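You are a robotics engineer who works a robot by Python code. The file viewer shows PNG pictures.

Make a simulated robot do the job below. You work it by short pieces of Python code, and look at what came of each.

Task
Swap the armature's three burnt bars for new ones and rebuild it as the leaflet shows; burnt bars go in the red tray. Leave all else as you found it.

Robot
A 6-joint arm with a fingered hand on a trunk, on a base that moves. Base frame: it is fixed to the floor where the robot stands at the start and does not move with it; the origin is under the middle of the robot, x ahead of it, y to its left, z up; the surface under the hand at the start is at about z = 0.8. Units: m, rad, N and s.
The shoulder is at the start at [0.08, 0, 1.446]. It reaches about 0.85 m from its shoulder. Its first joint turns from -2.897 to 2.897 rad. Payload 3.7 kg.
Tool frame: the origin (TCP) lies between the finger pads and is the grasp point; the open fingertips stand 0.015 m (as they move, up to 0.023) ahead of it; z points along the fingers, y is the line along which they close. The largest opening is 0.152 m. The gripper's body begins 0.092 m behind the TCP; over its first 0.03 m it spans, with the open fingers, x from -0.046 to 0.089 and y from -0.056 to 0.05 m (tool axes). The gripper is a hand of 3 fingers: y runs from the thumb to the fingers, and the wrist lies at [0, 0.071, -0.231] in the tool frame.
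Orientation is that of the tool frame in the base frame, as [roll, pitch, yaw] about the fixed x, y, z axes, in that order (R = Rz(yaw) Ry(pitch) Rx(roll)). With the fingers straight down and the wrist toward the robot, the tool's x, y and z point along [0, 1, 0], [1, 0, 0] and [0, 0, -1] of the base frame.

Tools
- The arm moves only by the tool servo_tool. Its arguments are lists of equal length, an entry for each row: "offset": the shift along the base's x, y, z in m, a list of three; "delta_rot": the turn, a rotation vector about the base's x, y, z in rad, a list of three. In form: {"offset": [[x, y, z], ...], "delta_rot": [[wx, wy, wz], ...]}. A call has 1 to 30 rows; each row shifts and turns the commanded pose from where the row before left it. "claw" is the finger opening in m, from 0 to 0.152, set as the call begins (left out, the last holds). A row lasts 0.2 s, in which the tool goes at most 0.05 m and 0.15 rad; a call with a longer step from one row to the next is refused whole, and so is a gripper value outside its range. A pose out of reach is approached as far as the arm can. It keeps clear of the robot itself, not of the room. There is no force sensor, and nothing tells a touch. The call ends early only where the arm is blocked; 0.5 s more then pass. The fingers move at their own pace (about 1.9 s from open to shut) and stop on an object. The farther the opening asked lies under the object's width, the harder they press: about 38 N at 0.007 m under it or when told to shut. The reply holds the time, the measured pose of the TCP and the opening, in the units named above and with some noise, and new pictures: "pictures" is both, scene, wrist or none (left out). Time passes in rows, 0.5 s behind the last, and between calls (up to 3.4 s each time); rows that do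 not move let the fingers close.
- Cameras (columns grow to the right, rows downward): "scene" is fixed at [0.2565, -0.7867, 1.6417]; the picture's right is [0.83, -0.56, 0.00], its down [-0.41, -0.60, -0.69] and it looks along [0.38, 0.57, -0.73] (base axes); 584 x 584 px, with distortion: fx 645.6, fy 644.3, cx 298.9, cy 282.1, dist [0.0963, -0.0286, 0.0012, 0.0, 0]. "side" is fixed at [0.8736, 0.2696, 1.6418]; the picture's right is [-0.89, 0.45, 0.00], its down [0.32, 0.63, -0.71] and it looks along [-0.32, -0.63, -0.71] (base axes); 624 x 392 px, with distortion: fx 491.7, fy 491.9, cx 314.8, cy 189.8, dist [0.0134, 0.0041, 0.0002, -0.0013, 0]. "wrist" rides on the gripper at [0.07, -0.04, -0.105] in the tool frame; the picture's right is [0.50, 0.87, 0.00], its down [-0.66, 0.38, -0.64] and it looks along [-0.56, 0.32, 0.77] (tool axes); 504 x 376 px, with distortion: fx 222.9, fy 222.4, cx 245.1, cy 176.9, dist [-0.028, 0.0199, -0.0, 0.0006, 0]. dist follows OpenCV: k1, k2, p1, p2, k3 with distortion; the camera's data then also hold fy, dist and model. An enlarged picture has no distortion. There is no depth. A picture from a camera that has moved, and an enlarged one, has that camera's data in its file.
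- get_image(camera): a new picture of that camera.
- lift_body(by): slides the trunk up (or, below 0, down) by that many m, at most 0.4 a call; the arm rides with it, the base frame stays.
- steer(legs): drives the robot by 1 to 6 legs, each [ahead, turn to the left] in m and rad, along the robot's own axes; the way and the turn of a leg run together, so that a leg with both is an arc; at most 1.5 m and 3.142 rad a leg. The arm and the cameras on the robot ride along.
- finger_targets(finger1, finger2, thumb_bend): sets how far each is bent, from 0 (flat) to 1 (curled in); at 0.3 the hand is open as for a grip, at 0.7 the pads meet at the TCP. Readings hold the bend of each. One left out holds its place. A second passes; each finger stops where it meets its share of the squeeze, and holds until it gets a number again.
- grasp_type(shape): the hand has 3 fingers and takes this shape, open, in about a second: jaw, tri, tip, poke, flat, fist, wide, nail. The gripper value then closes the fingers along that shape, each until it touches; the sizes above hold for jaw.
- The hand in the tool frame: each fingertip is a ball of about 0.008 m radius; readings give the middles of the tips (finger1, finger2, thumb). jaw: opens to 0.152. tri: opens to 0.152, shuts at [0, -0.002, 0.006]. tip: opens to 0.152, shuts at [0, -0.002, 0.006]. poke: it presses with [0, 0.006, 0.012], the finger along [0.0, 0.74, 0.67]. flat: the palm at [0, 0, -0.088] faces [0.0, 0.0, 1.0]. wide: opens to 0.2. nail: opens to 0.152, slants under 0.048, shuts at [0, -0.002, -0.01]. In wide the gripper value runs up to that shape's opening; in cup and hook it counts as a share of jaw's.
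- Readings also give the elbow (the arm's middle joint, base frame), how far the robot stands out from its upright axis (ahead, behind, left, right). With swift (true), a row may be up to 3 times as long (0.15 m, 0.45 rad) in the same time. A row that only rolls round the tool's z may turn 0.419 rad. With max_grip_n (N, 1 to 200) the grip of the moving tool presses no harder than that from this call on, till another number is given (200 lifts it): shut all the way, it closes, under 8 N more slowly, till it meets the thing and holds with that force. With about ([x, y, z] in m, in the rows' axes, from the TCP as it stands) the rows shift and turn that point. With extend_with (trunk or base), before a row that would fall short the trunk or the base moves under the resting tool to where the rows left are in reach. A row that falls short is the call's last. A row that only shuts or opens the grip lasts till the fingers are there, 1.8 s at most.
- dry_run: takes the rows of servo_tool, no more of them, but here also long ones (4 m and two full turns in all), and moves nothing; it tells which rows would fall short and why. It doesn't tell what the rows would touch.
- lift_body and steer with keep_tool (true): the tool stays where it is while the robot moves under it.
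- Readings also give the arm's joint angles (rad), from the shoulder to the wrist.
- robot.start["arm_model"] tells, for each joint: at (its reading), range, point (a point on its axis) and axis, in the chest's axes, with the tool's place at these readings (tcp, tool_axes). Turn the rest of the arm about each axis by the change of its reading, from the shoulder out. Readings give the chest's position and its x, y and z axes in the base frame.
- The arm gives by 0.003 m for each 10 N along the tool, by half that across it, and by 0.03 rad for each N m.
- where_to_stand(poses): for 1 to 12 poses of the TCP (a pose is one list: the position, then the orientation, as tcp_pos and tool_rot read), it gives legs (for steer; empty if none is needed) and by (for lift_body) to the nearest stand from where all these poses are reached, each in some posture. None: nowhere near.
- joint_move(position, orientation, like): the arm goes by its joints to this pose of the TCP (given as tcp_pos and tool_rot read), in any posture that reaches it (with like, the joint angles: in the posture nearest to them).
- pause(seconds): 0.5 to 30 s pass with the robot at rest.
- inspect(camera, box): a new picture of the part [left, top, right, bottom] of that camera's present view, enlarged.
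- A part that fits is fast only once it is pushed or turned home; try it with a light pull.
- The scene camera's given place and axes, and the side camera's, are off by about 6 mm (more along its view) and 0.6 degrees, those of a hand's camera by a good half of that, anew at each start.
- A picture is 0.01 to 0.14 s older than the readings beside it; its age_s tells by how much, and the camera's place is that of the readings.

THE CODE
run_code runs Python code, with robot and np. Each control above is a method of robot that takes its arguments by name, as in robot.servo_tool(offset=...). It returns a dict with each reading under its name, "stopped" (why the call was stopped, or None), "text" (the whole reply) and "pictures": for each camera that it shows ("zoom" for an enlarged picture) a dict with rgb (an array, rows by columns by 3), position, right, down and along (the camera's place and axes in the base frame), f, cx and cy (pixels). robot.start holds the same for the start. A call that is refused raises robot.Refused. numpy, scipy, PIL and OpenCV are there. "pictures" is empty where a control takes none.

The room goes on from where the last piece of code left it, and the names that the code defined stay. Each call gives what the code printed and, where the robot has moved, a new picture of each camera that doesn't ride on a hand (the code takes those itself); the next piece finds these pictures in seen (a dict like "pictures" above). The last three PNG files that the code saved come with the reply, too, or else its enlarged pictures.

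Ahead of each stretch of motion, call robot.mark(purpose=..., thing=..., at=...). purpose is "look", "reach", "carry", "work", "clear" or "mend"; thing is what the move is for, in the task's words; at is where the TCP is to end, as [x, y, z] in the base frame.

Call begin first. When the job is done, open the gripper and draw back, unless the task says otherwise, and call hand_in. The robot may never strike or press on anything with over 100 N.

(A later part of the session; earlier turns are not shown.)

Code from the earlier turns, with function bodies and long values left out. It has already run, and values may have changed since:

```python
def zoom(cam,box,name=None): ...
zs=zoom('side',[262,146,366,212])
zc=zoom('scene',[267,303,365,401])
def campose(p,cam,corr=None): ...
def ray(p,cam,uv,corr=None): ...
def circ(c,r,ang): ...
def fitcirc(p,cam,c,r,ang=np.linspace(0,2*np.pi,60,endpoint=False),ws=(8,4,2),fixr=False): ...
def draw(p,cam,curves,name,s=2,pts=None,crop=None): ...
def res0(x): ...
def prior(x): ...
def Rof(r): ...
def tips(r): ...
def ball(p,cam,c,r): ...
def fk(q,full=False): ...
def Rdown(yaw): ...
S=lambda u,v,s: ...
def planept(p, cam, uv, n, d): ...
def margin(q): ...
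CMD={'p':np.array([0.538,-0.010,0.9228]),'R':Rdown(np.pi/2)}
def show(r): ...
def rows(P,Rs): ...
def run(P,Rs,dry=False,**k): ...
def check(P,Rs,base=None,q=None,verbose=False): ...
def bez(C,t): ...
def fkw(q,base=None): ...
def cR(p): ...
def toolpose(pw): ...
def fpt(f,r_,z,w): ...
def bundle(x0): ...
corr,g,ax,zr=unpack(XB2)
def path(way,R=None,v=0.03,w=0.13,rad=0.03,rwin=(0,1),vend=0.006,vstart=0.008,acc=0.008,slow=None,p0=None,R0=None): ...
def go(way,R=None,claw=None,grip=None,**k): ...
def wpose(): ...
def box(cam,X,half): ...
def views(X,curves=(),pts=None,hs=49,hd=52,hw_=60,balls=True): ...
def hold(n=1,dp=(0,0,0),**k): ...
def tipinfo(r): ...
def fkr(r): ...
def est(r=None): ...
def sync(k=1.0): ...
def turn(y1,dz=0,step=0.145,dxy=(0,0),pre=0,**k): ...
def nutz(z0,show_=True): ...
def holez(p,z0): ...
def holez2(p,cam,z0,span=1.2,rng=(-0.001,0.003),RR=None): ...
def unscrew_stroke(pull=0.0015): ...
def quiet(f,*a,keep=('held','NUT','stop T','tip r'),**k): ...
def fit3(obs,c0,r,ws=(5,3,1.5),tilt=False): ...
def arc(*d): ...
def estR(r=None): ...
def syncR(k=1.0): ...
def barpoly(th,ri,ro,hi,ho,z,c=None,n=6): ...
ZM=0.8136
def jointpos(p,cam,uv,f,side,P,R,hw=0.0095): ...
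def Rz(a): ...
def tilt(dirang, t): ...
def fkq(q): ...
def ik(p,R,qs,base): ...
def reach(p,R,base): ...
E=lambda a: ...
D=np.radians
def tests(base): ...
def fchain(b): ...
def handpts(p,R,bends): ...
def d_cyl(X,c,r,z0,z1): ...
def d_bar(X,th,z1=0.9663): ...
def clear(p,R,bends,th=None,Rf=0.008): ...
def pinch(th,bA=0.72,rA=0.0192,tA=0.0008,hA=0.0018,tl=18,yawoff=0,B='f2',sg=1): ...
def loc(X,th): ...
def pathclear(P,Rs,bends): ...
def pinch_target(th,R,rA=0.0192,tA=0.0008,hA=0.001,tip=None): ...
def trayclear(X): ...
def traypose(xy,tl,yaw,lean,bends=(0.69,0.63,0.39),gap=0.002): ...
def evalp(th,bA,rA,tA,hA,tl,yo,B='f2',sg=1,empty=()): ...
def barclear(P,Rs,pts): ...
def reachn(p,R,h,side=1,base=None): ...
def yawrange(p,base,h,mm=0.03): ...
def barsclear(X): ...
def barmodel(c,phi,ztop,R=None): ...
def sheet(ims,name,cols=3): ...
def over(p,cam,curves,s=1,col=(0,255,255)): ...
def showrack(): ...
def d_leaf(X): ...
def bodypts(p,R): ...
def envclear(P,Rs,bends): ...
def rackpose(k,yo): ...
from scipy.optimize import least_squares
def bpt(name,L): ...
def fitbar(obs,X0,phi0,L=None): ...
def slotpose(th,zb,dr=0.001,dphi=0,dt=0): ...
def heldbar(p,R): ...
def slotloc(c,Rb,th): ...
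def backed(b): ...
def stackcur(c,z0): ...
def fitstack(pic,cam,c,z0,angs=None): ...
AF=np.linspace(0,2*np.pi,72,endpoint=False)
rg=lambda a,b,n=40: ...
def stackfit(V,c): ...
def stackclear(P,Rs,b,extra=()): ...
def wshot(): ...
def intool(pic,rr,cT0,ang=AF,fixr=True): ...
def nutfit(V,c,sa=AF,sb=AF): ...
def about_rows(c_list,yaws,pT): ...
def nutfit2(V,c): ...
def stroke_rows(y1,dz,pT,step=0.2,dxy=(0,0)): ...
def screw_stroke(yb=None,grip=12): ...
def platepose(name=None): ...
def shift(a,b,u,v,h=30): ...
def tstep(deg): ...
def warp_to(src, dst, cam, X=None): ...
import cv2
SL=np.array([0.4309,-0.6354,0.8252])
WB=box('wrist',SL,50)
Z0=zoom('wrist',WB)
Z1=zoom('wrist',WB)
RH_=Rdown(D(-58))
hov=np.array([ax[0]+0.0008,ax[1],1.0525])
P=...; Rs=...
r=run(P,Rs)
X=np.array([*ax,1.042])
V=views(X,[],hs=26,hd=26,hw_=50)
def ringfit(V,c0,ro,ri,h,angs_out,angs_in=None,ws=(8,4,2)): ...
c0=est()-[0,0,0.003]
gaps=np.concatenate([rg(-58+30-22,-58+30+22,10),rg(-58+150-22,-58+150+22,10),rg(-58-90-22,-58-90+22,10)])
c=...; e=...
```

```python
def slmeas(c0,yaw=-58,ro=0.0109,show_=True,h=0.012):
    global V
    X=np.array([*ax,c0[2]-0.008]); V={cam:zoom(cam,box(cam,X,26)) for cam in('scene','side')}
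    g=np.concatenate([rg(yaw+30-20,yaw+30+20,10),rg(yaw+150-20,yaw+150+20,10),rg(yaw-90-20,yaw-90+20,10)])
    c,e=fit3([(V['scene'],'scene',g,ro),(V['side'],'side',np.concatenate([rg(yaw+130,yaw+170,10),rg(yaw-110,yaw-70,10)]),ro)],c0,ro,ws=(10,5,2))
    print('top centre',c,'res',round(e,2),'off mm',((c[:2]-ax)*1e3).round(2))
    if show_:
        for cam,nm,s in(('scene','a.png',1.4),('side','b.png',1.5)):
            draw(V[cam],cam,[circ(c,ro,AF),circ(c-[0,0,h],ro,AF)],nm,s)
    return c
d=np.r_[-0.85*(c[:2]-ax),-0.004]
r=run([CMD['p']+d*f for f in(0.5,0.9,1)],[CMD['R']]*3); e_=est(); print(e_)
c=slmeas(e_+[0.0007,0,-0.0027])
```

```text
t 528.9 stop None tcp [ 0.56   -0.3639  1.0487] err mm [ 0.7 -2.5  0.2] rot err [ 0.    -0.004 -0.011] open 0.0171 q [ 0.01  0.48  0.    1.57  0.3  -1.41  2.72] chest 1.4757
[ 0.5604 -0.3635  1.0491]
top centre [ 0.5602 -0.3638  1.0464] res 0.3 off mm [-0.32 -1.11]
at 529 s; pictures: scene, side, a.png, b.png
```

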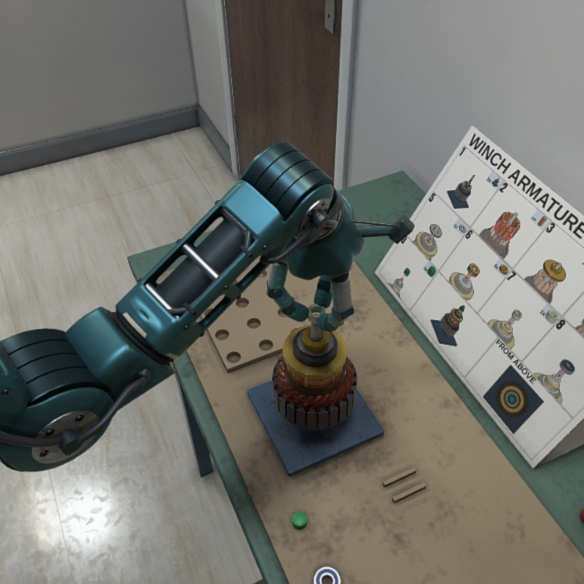

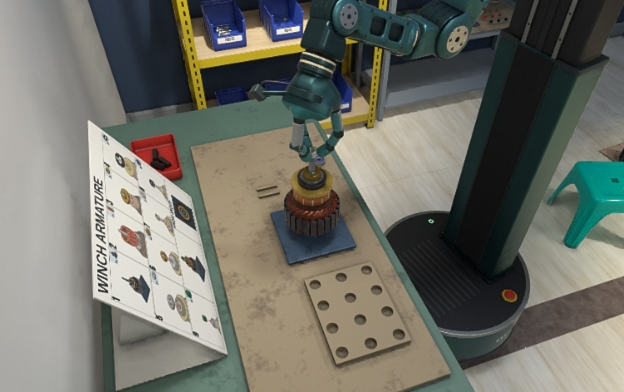

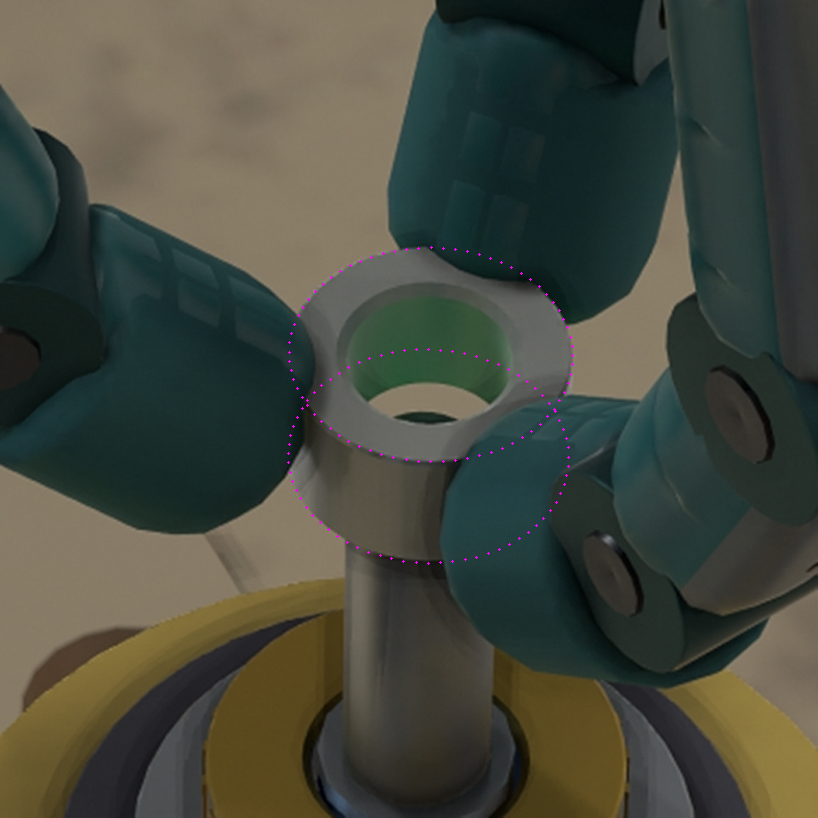

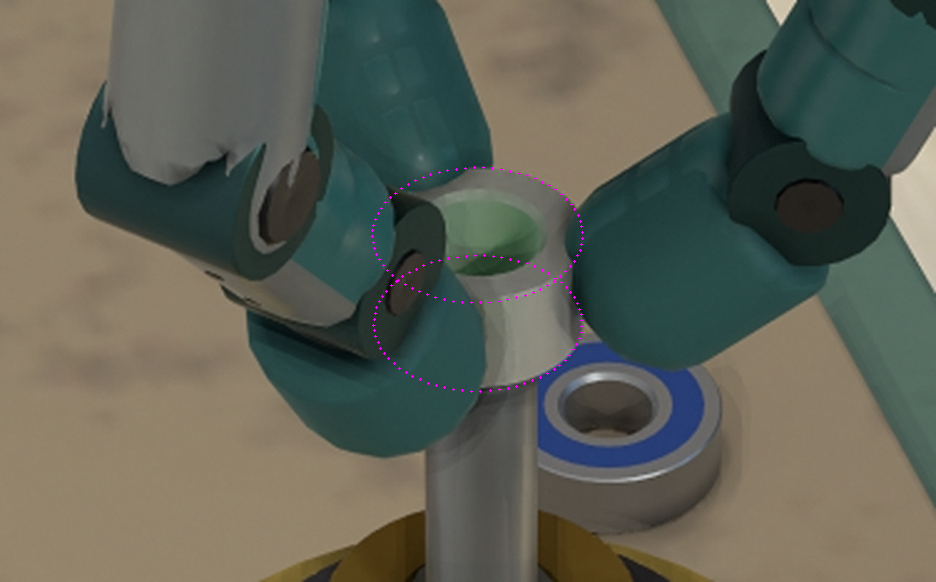

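```python
dxy=np.array([0.00015,0.00095,0])
P=[CMD['p']+dxy+[0,0,-z] for z in(0.0008,0.002,0.0035,0.005,0.007)]
r=run(P,[CMD['R']]*len(P)); tipinfo(r); e_=est(); print(e_)
c=slmeas(e_+[0.0002,0,-0.0027])
```

```text
t 530.4 stop None tcp [ 0.5601 -0.3613  1.0407] err mm [ 0.6 -0.8 -0.8] rot err [-0.001 -0.005 -0.011] open 0.0172 q [ 0.    0.47  0.    1.56  0.3  -1.39  2.72] chest 1.4757
tip r [16.5 16.2 15.9] z [5.7 6.1 6.1] centre(tool) mm [0.2 0.3] base [-0.1 -0.3 -0. ] dia 16.4 bend [0.65, 0.66, 0.65]
[ 0.5601 -0.3616  1.0415]
top centre [ 0.5602 -0.3623  1.0391] res 0.28 off mm [-0.29  0.41]
at 530 s; pictures: scene, side, a.png, b.png
```

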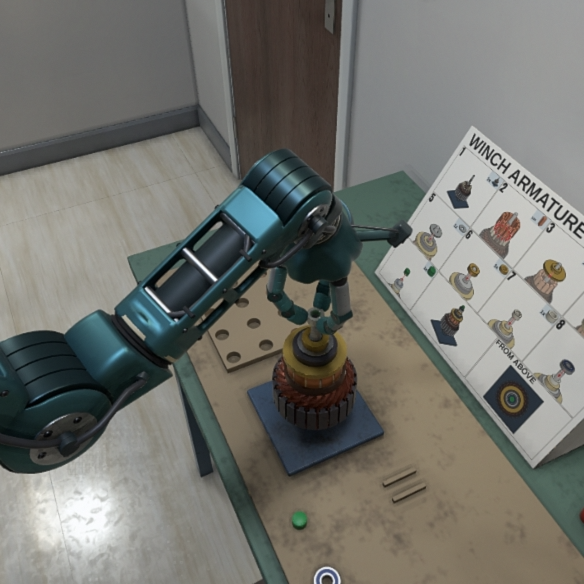

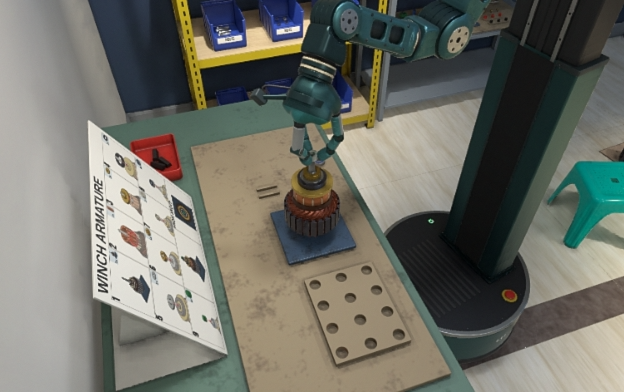

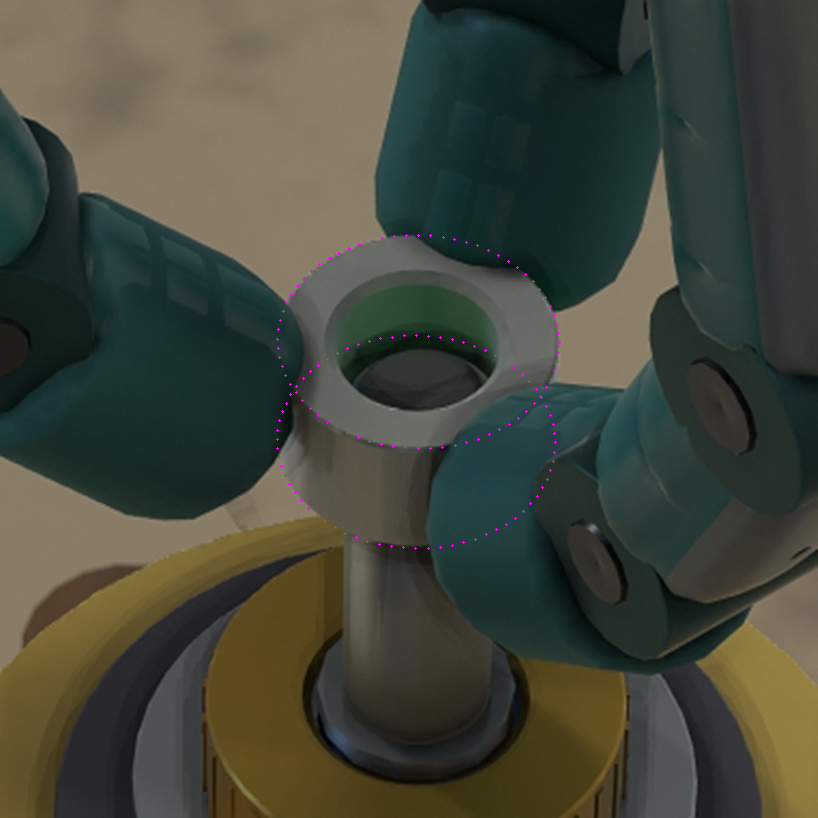

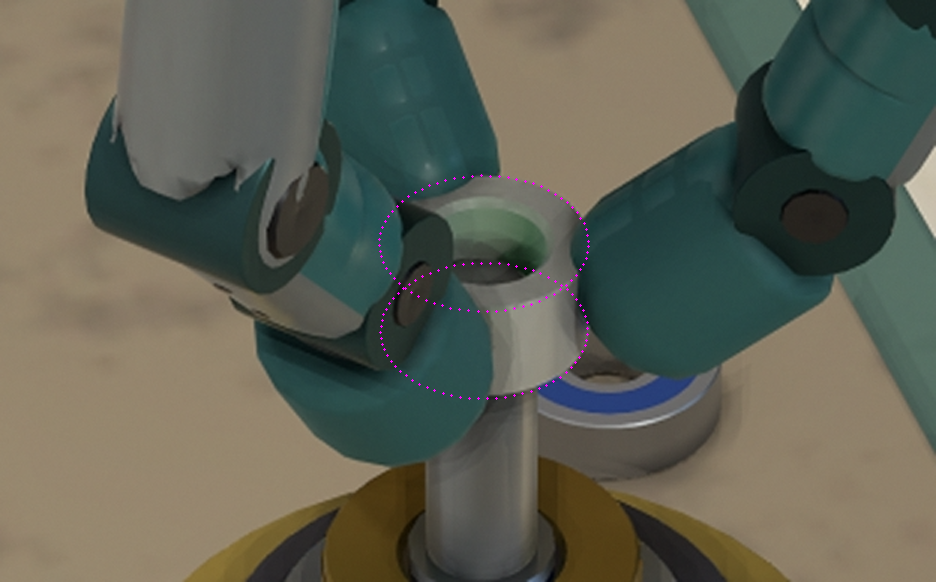

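```python
P,Rs=path([CMD['p']+[0.0003,-0.0006,-0.004],CMD['p']+[0.0003,-0.0006,-0.0302]],v=0.007,vstart=0.003,vend=0.002,acc=0.002,rad=0.002)
r=run(P,Rs); tipinfo(r); e_=est(); print(e_)
c=slmeas(np.r_[ax,1.0094])
```

```text
t 532.1 stop None tcp [ 0.5609 -0.3619  1.0116] err mm [ 1.1 -0.8  0.3] rot err [ 0.    -0.004 -0.011] open 0.0178 q [ 0.01  0.45  0.    1.48  0.31 -1.29  2.68] chest 1.4757
tip r [16.5 16.2 15.9] z [5.7 6.1 6.1] centre(tool) mm [0.2 0.3] base [-0.1 -0.3 -0. ] dia 16.4 bend [0.66, 0.66, 0.65]
[ 0.5603 -0.3619  1.0116]
top centre [ 0.5602 -0.3626  1.0089] res 0.22 off mm [-0.28  0.03]
at 532 s; pictures: scene, side, a.png, b.png
```

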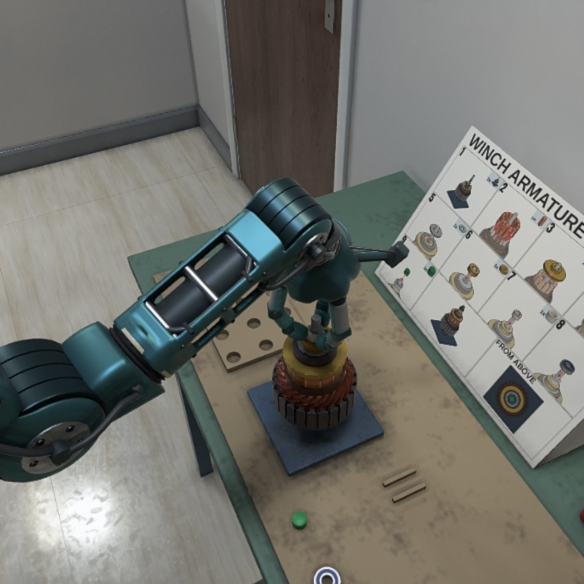

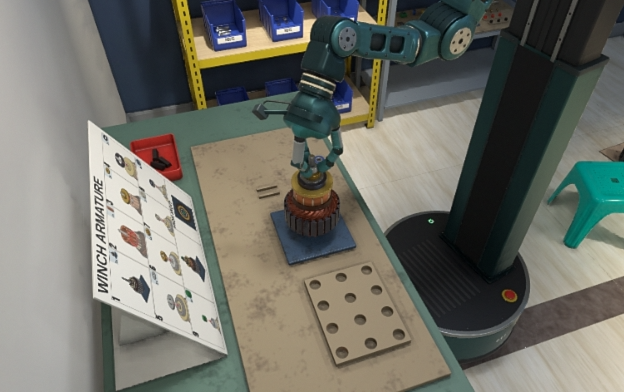

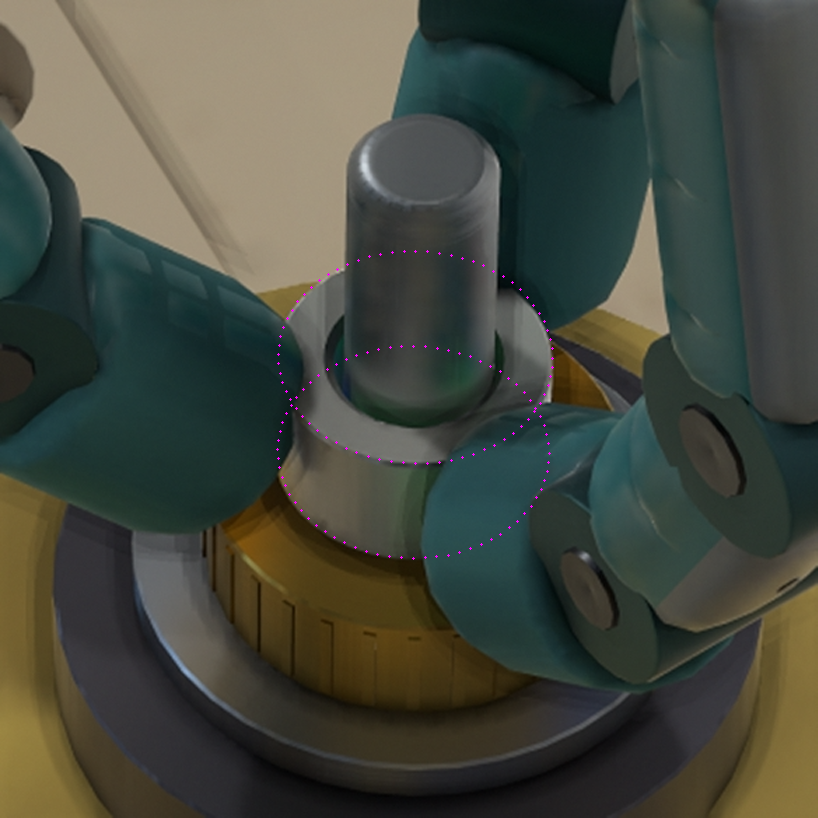

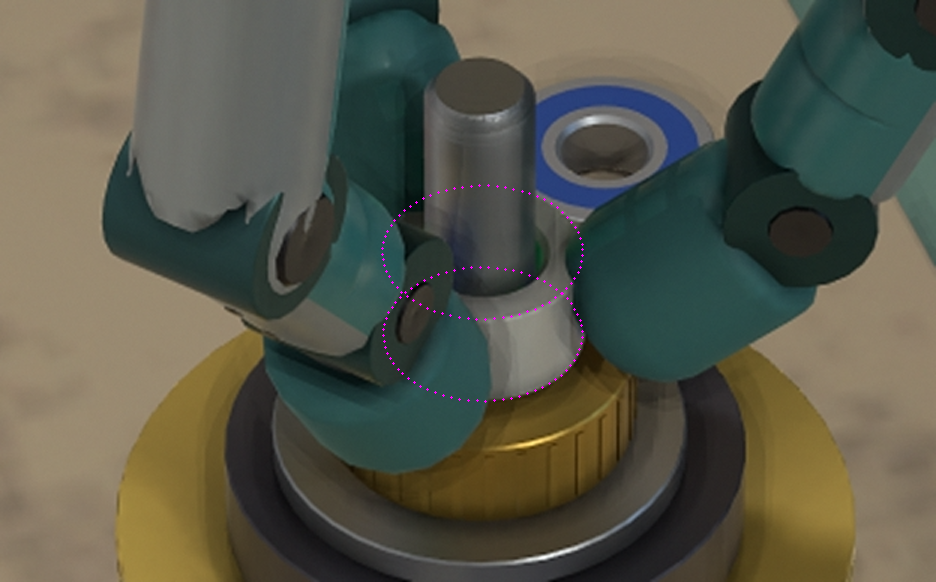

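```python
zoom('scene',[470,290,584,404],'a.png'); zoom('scene',[378,250,488,360],'b.png'); zoom('side',[120,160,240,345],'c.png')
```

```text
at 532 s; pictures: a.png, b.png, c.png
```

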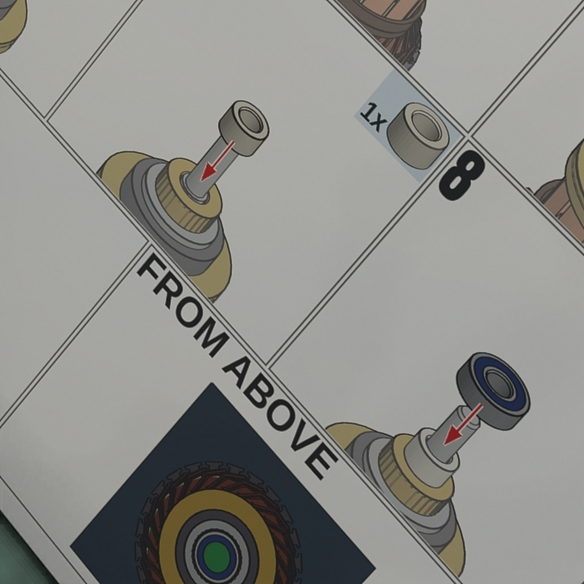

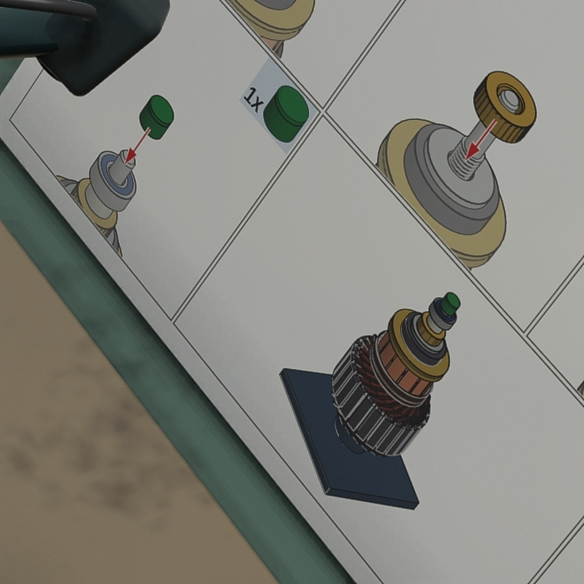

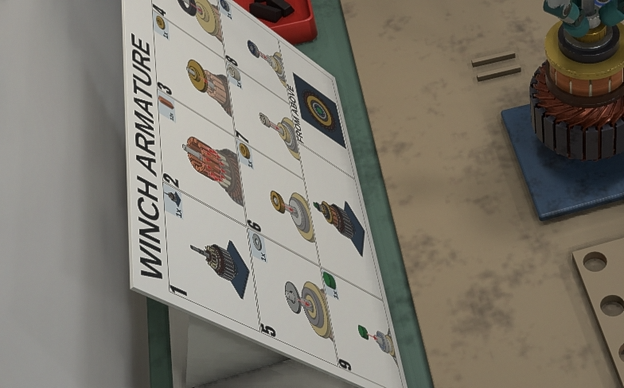

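```python
robot.mark(purpose="work",thing="grey sleeve",at=[0.5605,-0.3627,1.0105])
r=hold(2,dp=(0.0002,-0.0003,-0.0015)); print(est())
c=slmeas(np.r_[ax,1.009],show_=False)
robot.mark(purpose="clear",thing="grey sleeve",at=[0.5605,-0.3627,1.06])
hold(1,max_grip_n=3); r=hold(1,claw=0.044); tipinfo(r)
c=slmeas(np.r_[ax,1.009])
```

```text
t 533.0 stop None tcp [ 0.561  -0.3619  1.0114] err mm [ 1.  -0.5  1.6] rot err [-0.001 -0.005 -0.011] open 0.0177 q [ 0.01  0.45  0.    1.48  0.31 -1.29  2.68] chest 1.4757
[ 0.5604 -0.362   1.0113]
top centre [ 0.5601 -0.3628  1.0088] res 0.19 off mm [-0.45 -0.08]
t 533.7 stop None tcp [ 0.5611 -0.362   1.0114] err mm [ 1.1 -0.6  1.6] rot err [-0.001 -0.005 -0.011] open 0.0182 q [ 0.01  0.45  0.    1.48  0.31 -1.29  2.68] chest 1.4757
t 535.0 stop None tcp [ 0.56   -0.3614  1.0109] err mm [ 0.  -0.   1.1] rot err [ 0.    -0.004 -0.011] open 0.0432 q [ 0.01  0.45  0.    1.47  0.31 -1.29  2.68] chest 1.4757
tip r [30.1 30.5 30.6] z [5.9 6.4 5.9] centre(tool) mm [-0.2 -0.2] base [0.1 0.3 0. ] dia 44.8 bend [0.59, 0.59, 0.59]
top centre [ 0.5601 -0.3629  1.0087] res 0.22 off mm [-0.44 -0.18]
at 535 s; pictures: scene, side, a.png, b.png
```

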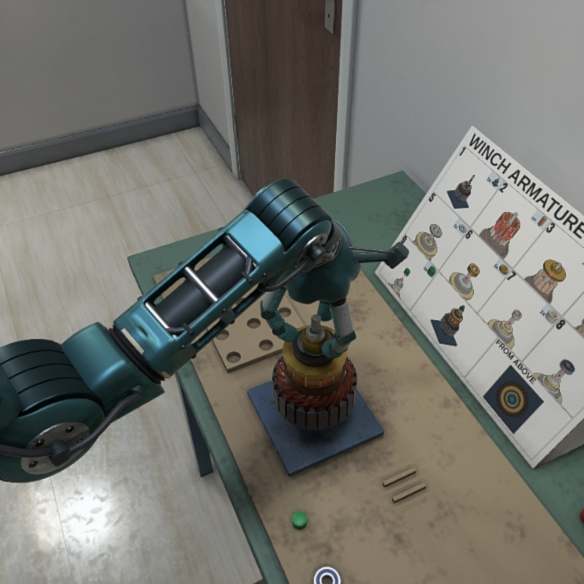

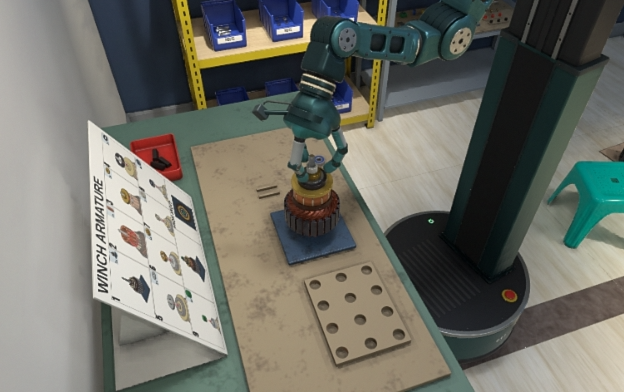

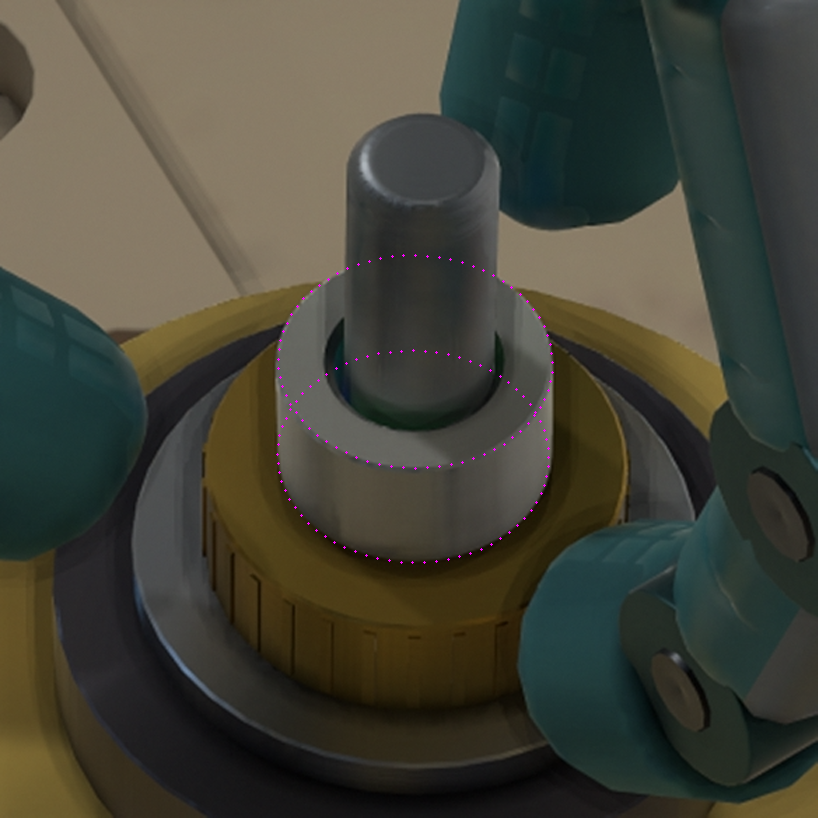

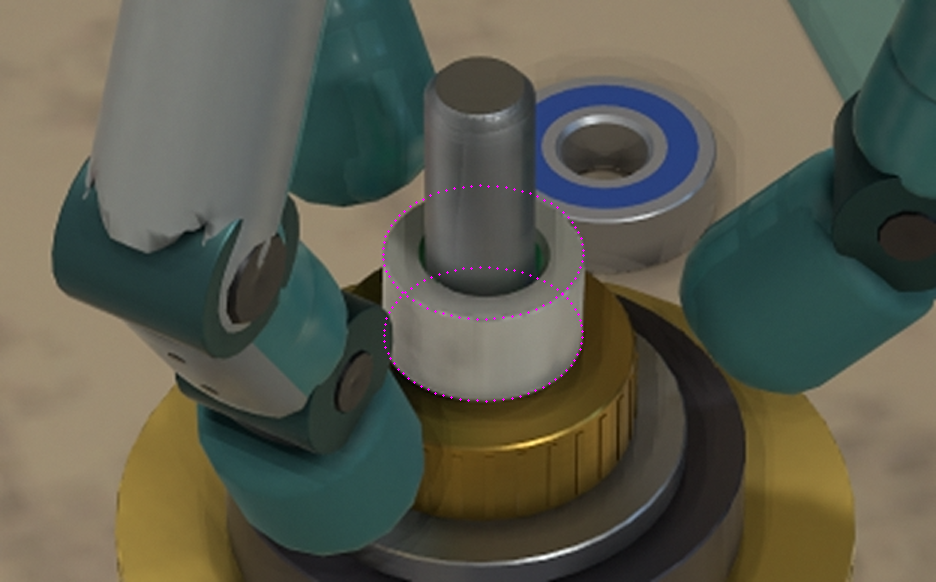

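```python
zb=zoom('scene',[300,532,352,584]); zd=V['side']
B0=np.array([0.443,-0.561,0.8228])
cB,e=fit3([(zb,'scene',rg(-20,150,40),0.0132),(zd,'side',rg(60,270,40),0.0132)],B0,0.0132,ws=(10,5,2)); print(cB,e)
for p_,cam,a in((zb,'scene',rg(-20,150,40)),(zd,'side',rg(60,270,40))):
    for r0 in(0.0088,0.0132,0.0158): print(cam,fitcirc(p_,cam,cB,r0,a,ws=(4,2)))
draw(zb,'scene',[circ(cB,0.0132,AF),circ(cB,0.016,AF),circ(cB,0.006,AF)],'a.png',1.4); draw(zd,'side',[circ(cB,0.0132,AF),circ(cB,0.016,AF),circ([cB[0],cB[1],ZM],0.016,AF)],'b.png',2)
RB_=Rdown(D(-70))
P,Rs=path([[*ax,1.075],[cB[0],cB[1],1.04],[cB[0],cB[1],0.85]],RB_,v=0.045,rad=[0.022,0.11],rwin=(0.15,0.8),slow=(0.03,0.02,0.02,0.02))
check(P,Rs); envclear(P,Rs,(0.58,)*3); print(np.round(P,3))
```

```text
[ 0.4437 -0.5602  0.8217] 0.5650079797291643
scene (array([ 0.4361, -0.551 ,  0.8217]), np.float64(-0.003463355838439429), np.float64(0.10920650722067982), 6)
scene (array([ 0.4435, -0.5607,  0.8217]), np.float64(0.013688513089591734), np.float64(0.4925718730484168), 15)
scene (array([ 0.4433, -0.5605,  0.8217]), np.float64(0.01614557750748452), np.float64(0.5988825841083913), 16)
side (array([ 0.4437, -0.5602,  0.8217]), np.float64(0.009482053657777437), np.float64(0.43262297143137735), 23)
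side (array([ 0.4425, -0.5598,  0.8217]), np.float64(0.012731688697177522), np.float64(0.5357335726742846), 23)
side (array([ 0.4422, -0.5612,  0.8217]), np.float64(0.01545461343029009), np.float64(0.7595309725625203), 14)
rows 15 min margin 0.280 joint 7 row 2, max err 0.0000, min elbow 1.28 end q [ 0.53  0.17  0.    1.28  0.58 -1.01  2.14]
{'leaf': 263, 'shaft body': 50, 'shaft fing': 15}
[[ 0.56  -0.362  1.021]
 [ 0.56  -0.362  1.038]
 [ 0.56  -0.363  1.06 ]
 [ 0.548 -0.383  1.071]
 [ 0.53  -0.414  1.066]
 [ 0.509 -0.449  1.06 ]
 [ 0.488 -0.485  1.052]
 [ 0.468 -0.518  1.035]
 [ 0.453 -0.544  1.005]
 [ 0.446 -0.557  0.966]
 [ 0.444 -0.56   0.929]
 [ 0.444 -0.56   0.899]
 [ 0.444 -0.56   0.875]
 [ 0.444 -0.56   0.859]
 [ 0.444 -0.56   0.85 ]]
at 535 s; pictures: a.png, b.png
```

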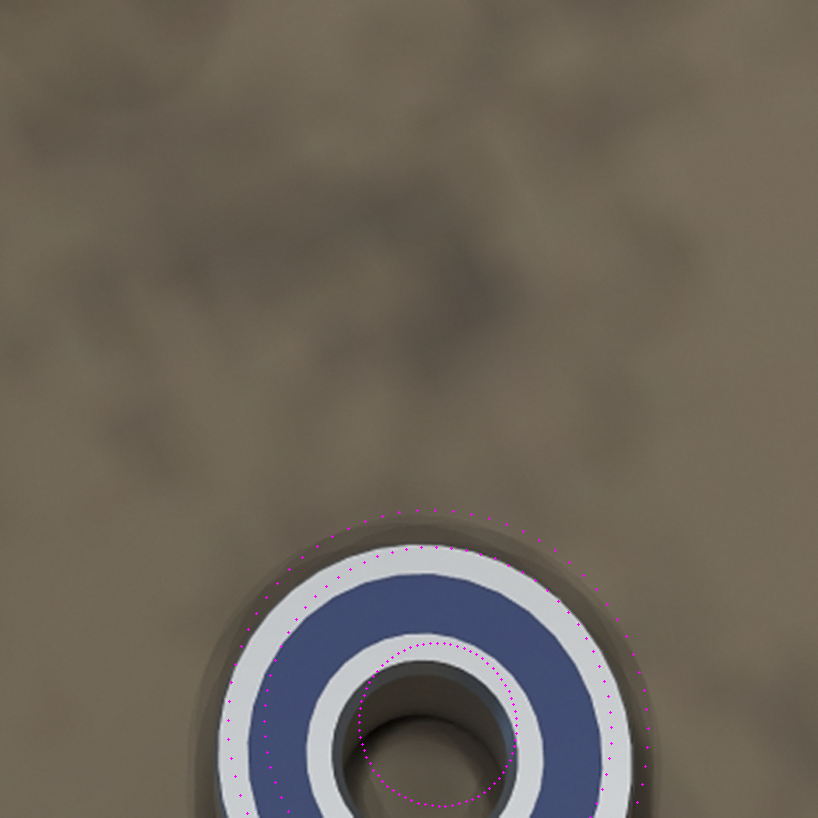

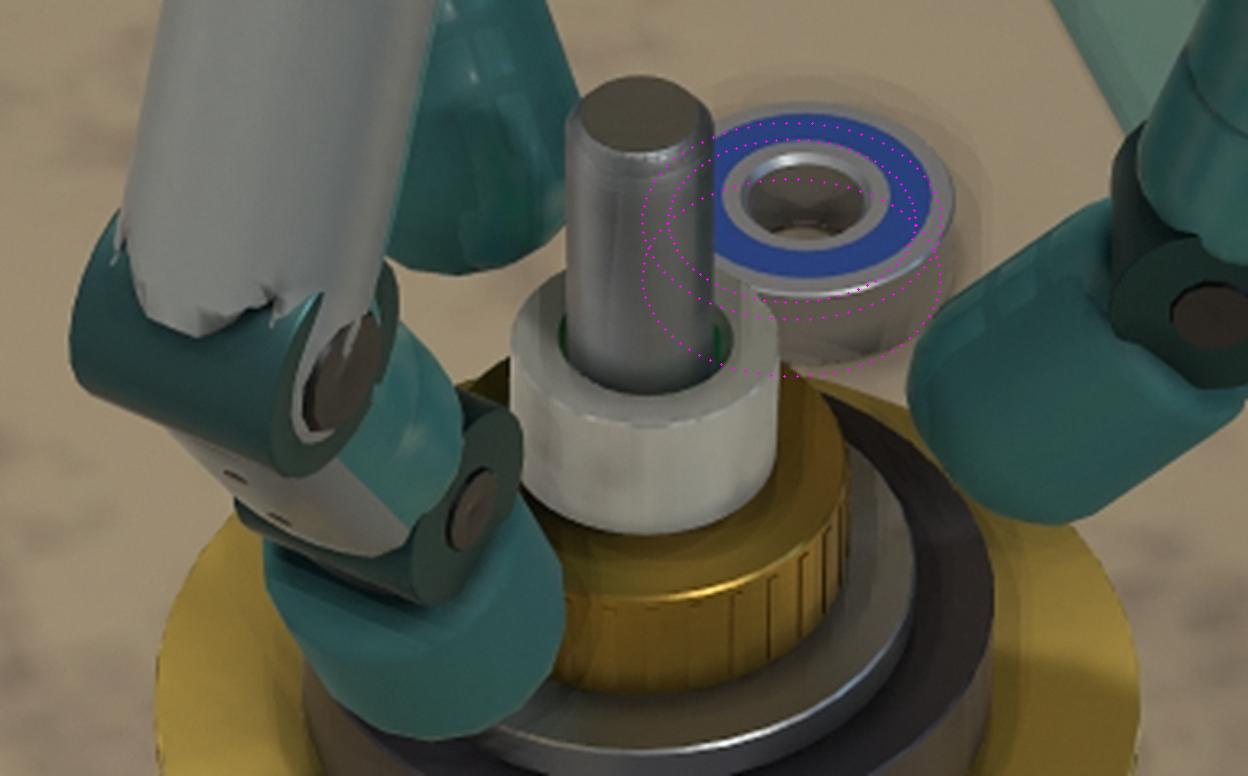

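```python
from scipy import ndimage as ndi
def blue_pts(p):
    im=p['rgb'].astype(float); b=(im[...,2]-0.5*(im[...,0]+im[...,1]))/(im.sum(2)/3+20)
    b=ndi.gaussian_filter(b,0.8); m=(b>0.22)&(im[...,2]>im[...,1]*1.18)
    lab,n=ndi.label(m); sz=ndi.sum(m,lab,range(1,n+1)); keep=np.isin(lab,1+np.where(sz>150)[0])
    cs,_=cv2.findContours(keep.astype(np.uint8),cv2.RETR_LIST,cv2.CHAIN_APPROX_NONE)
    q=np.concatenate([c_[:,0,:] for c_ in cs]).astype(float); H,W=m.shape
    return q[(q[:,0]>1)&(q[:,1]>1)&(q[:,0]<W-2)&(q[:,1]<H-2)][::2]
def onz_(p,cam,uv,z):
    C,_=campose(p,cam); d=ray(p,cam,uv); 
    if isinstance(d,tuple): d=d[1]
    return C+d*((z-C[2])/d[:,2])[:,None]
def bluefit(obs,c0,rr=(0.0089,0.0134),freer=False):
    Q=[(p,cam,blue_pts(p)) for p,cam in obs]
    def f(x):
        ri,ro=(x[3],x[4]) if freer else rr; o=[]
        for p,cam,q in Q:
            X=onz_(p,cam,q,x[2]); d=np.linalg.norm(X[:,:2]-x[:2],axis=1)
            o.append(np.where(abs(d-ri)<abs(d-ro),d-ri,d-ro)*1e3)
        return np.concatenate(o)
    x=np.r_[c0,rr] if freer else np.array(c0,float)
    for fs in(1.0,0.3,0.1): x=least_squares(f,x,loss='cauchy',f_scale=fs,x_scale=1e-3).x
    return x,np.median(abs(f(x)))
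x,e=bluefit([(zb,'scene'),(zd,'side')],[0.4415,-0.562,0.823],freer=True); print(x,e); cB=x[:3].copy(); RBL=tuple(x[3:])
x0,e=bluefit([(zc,'scene'),(zs,'side')],[*ax,1.0186],rr=RBL); print('as found',x0,e); BZ0=x0[2]
draw(zb,'scene',[circ(cB,RBL[1],AF),circ(cB,0.016,AF),circ(cB,0.006,AF)],'a.png',1.4); draw(zd,'side',[circ(cB,RBL[1],AF),circ(cB,0.016,AF),circ([cB[0],cB[1],ZM],0.016,AF)],'b.png',2)
```

```text
[ 0.4413 -0.5618  0.823   0.0091  0.0134] 0.04365139580100527
as found [ 0.5605 -0.3627  1.0192] 0.14957451707816627
at 535 s; pictures: a.png, b.png
```

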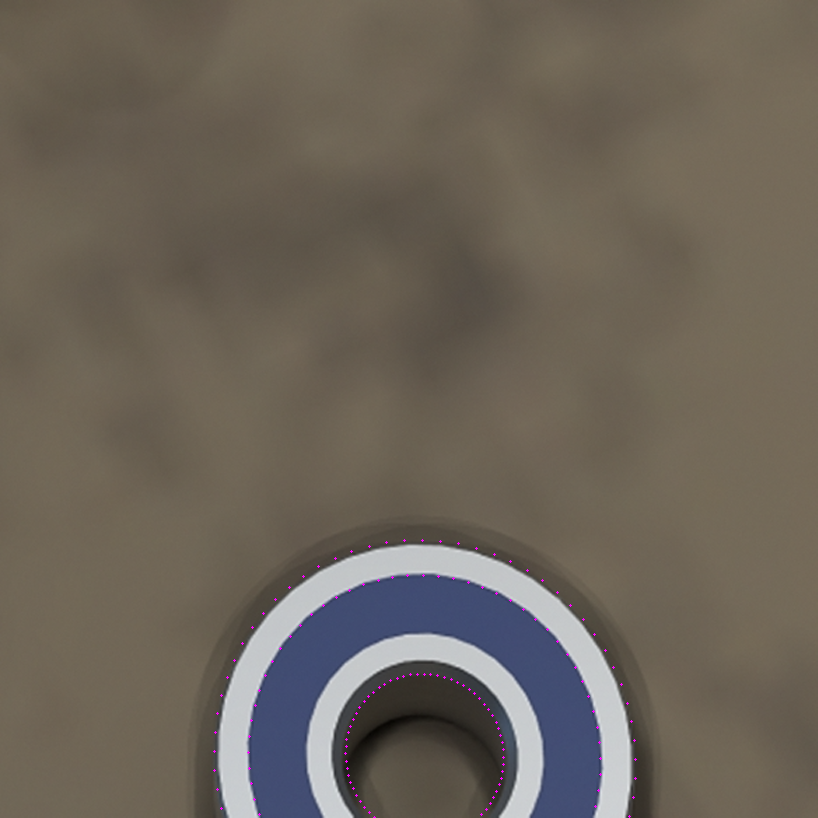

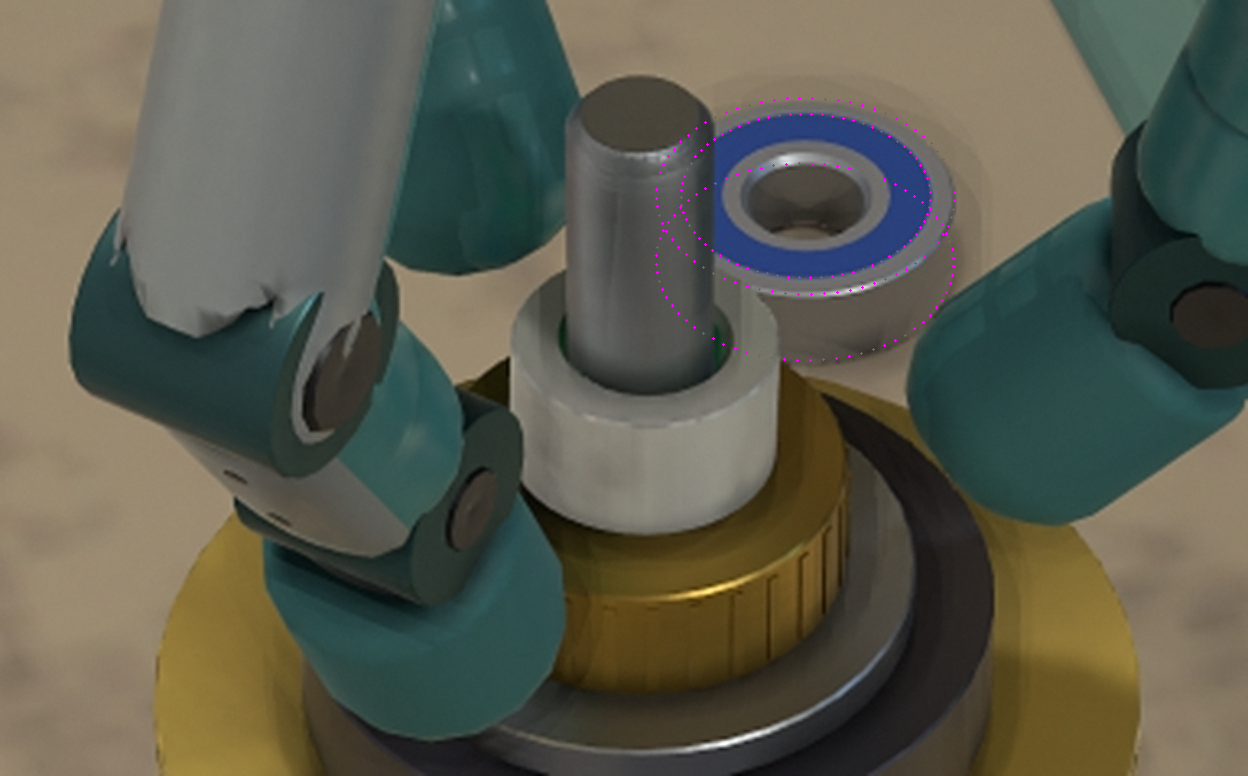

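```python
robot.mark(purpose="reach",thing="bearing",at=[cB[0],cB[1],0.827])
RB_=Rdown(D(-76))
P,Rs=path([[ax[0]-0.0003,ax[1]+0.0005,1.075],[cB[0],cB[1],1.04],[cB[0],cB[1],0.846]],RB_,v=0.045,rad=[0.022,0.11],rwin=(0.15,0.8),slow=(0.03,0.02,0.02,0.016))
check(P,Rs)
r=run(P,Rs); tipinfo(r); print(est())
zw=zoom('wrist',box('wrist',cB,60),'c.png'); zd=zoom('side',box('side',cB,26),'b.png')
print(bluefit([(zw,'wrist'),(zd,'side')],cB,rr=RBL), bluefit([(zw,'wrist')],cB,rr=RBL))
```

```text
rows 15 min margin 0.278 joint 7 row 2, max err 0.0000, min elbow 1.29 end q [ 0.53  0.15  0.    1.29  0.53 -0.94  2.25]
t 538.4 stop None tcp [ 0.4404 -0.5624  0.8472] err mm [-0.9 -0.6  1.2] rot err [-0.001 -0.002 -0.007] open 0.0436 q [ 0.52  0.15  0.    1.31  0.52 -0.94  2.26] chest 1.4757
tip r [30.1 30.5 30.6] z [5.9 6.4 5.9] centre(tool) mm [-0.2 -0.2] base [0.1 0.3 0. ] dia 44.8 bend [0.59, 0.59, 0.58]
[ 0.4408 -0.5616  0.8476]
(array([ 0.4419, -0.5614,  0.8235]), np.float64(0.10605199163358711)) (array([ 0.4418, -0.5613,  0.8231]), np.float64(0.060099839706749536))
at 538 s; pictures: scene, side, c.png, b.png
```

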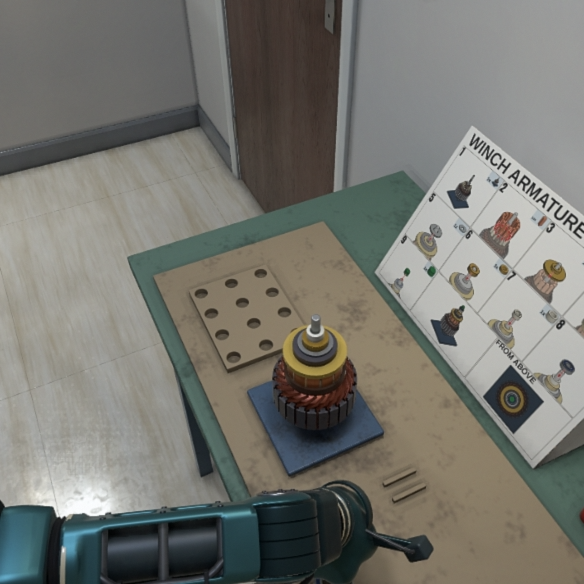

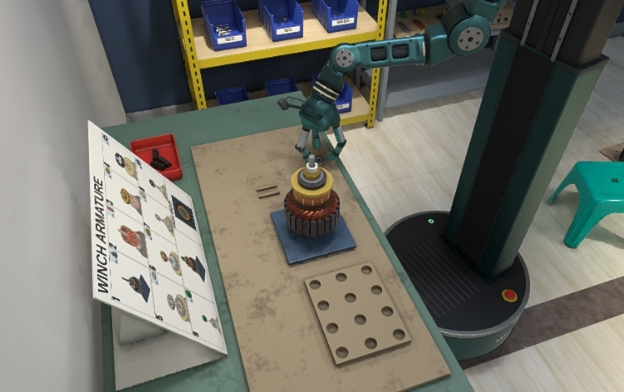

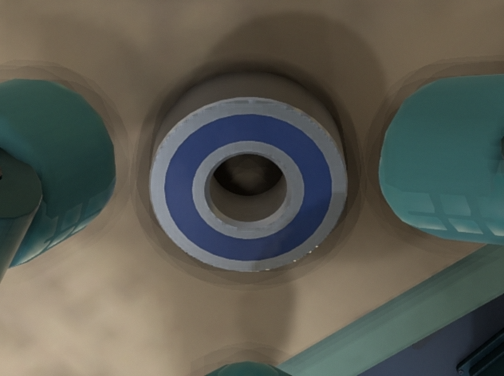

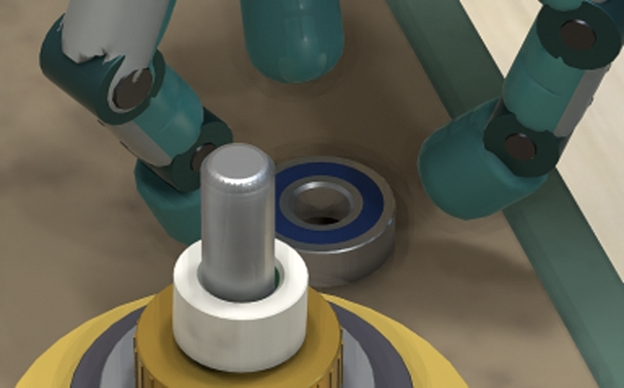

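```python
cB=np.array([0.4416,-0.5615,0.8231])
sync(0.7)
P,Rs=path([[cB[0]+0.0003,cB[1],0.8272]],v=0.01,vend=0.0025,acc=0.004)
r=run(P,Rs,claw=0.039); tipinfo(r); print(est())
def btool(z):
    W=robot.get_image(camera='wrist')['pictures']['wrist']; pw,Rw=toolpose(z) if False else toolpose(W)
    # bearing's top centre in the tool frame, from one picture's own camera pose
    pz,Rz=toolpose(z); x,e=bluefit([(z,'wrist')],pz+Rz@[0,0,0.004],rr=RBL); return (Rz.T@(x-pz)*1e3).round(2),round(e,3)
zw=zoom('wrist',box('wrist',cB,60),'c.png'); zd=zoom('side',box('side',cB,26),'b.png')
```

```text
sync mm [-0.4  0.2  1.2]
t 539.5 stop None tcp [ 0.4413 -0.5632  0.8281] err mm [-0.6 -1.7  0.9] rot err [-0.    -0.004 -0.007] open 0.0375 q [ 0.52  0.18  0.    1.19  0.56 -0.86  2.2 ] chest 1.4759
tip r [26.1 25.9 26.3] z [6.2 6.1 5.4] centre(tool) mm [ 0.1 -0.2] base [ 0.2 -0.1  0. ] dia 36.2 bend [0.6, 0.6, 0.6]
[ 0.4425 -0.5625  0.8279]
at 539 s; pictures: scene, side, c.png, b.png
```

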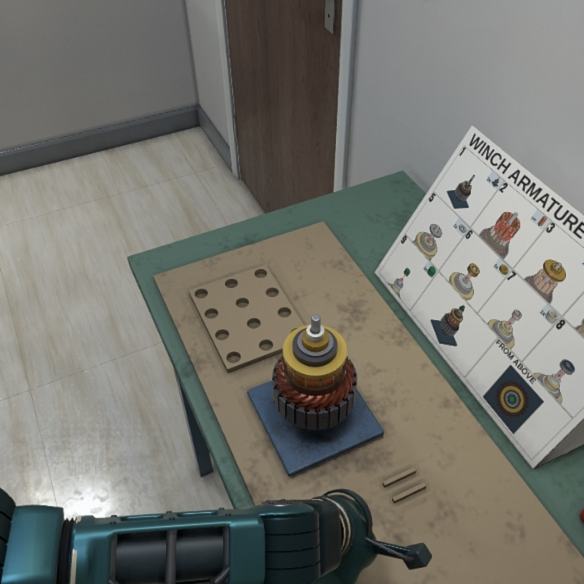

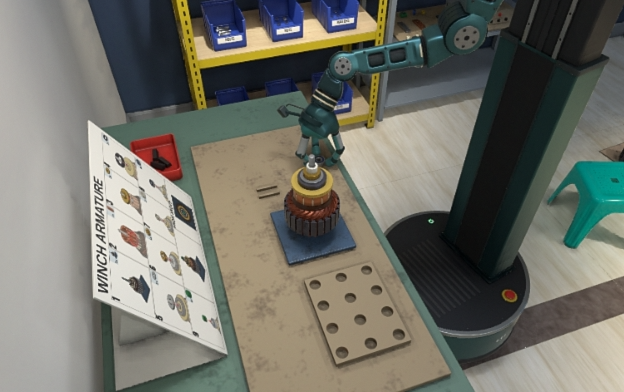

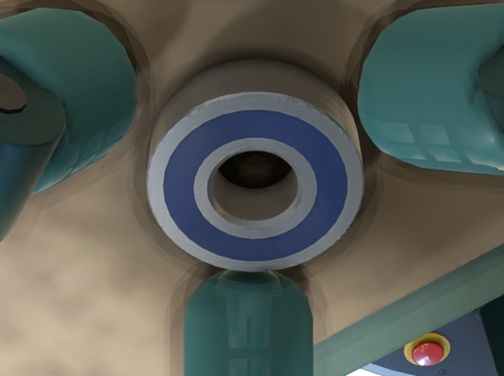

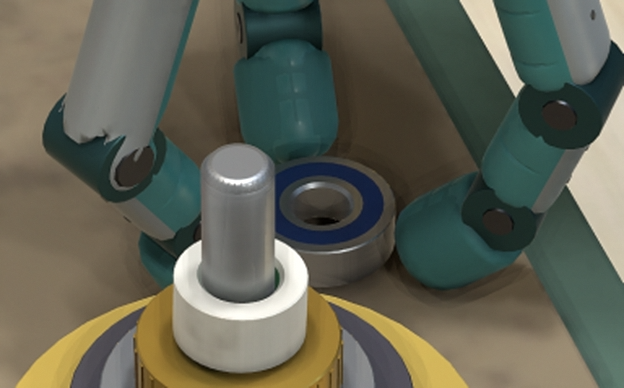

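```python
def btool(z):
    pz,Rz=toolpose(z); x,e=bluefit([(z,'wrist')],pz+Rz@[0,0,0.004],rr=RBL); return (Rz.T@(x-pz)*1e3).round(2),((x-pz)*1e3).round(2),round(e,3)
print(btool(zw), toolpose(zw)[0])
```

```text
(array([-0.31,  1.08,  4.67]), array([-1.11,  0.05, -4.68]), np.float64(0.061)) [ 0.4429 -0.5621  0.8284]
at 539 s; pictures: none, as the robot has not moved
```

```python
r=hold(1,dp=(-0.0009,0.0002,-0.0024)); tipinfo(r)
WB=box('wrist',cB,60); print(btool(zoom('wrist',WB)))
r=hold(2,claw=0.0,max_grip_n=8); tipinfo(r); print(est())
Z0=zoom('wrist',WB,'c.png'); print(btool(Z0)); zd=zoom('side',box('side',cB,26),'b.png')
```

```text
t 540.2 stop None tcp [ 0.4413 -0.5634  0.8281] err mm [ 0.3 -2.1  3.3] rot err [-0.002 -0.008 -0.008] open 0.0387 q [ 0.52  0.18  0.    1.19  0.56 -0.86  2.2 ] chest 1.4759
tip r [26.1 25.9 28. ] z [6.2 6.1 5.7] centre(tool) mm [ 0.1 -1.3] base [1.3 0.2 0. ] dia 37.4 bend [0.6, 0.6, 0.6]
(array([-0.49,  1.05,  4.66]), array([-1.1 ,  0.23, -4.67]), np.float64(0.064))
t 541.1 stop None tcp [ 0.4425 -0.5619  0.8288] err mm [ 1.5 -0.6  4. ] rot err [-0.004 -0.011 -0.008] open 0.0273 q [ 0.52  0.17  0.    1.19  0.56 -0.86  2.2 ] chest 1.4763
tip r [22.8 23.9 21.9] z [5.9 6.5 6.9] centre(tool) mm [-0.6  1. ] base [-1.1  0.4 -0. ] dia 29.8 bend [0.63, 0.62, 0.63]
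[ 0.4421 -0.5625  0.8286]
(array([-0.7 ,  0.65,  5.13]), array([-0.76,  0.52, -5.14]), np.float64(0.061))
at 541 s; pictures: scene, side, c.png, b.png
```

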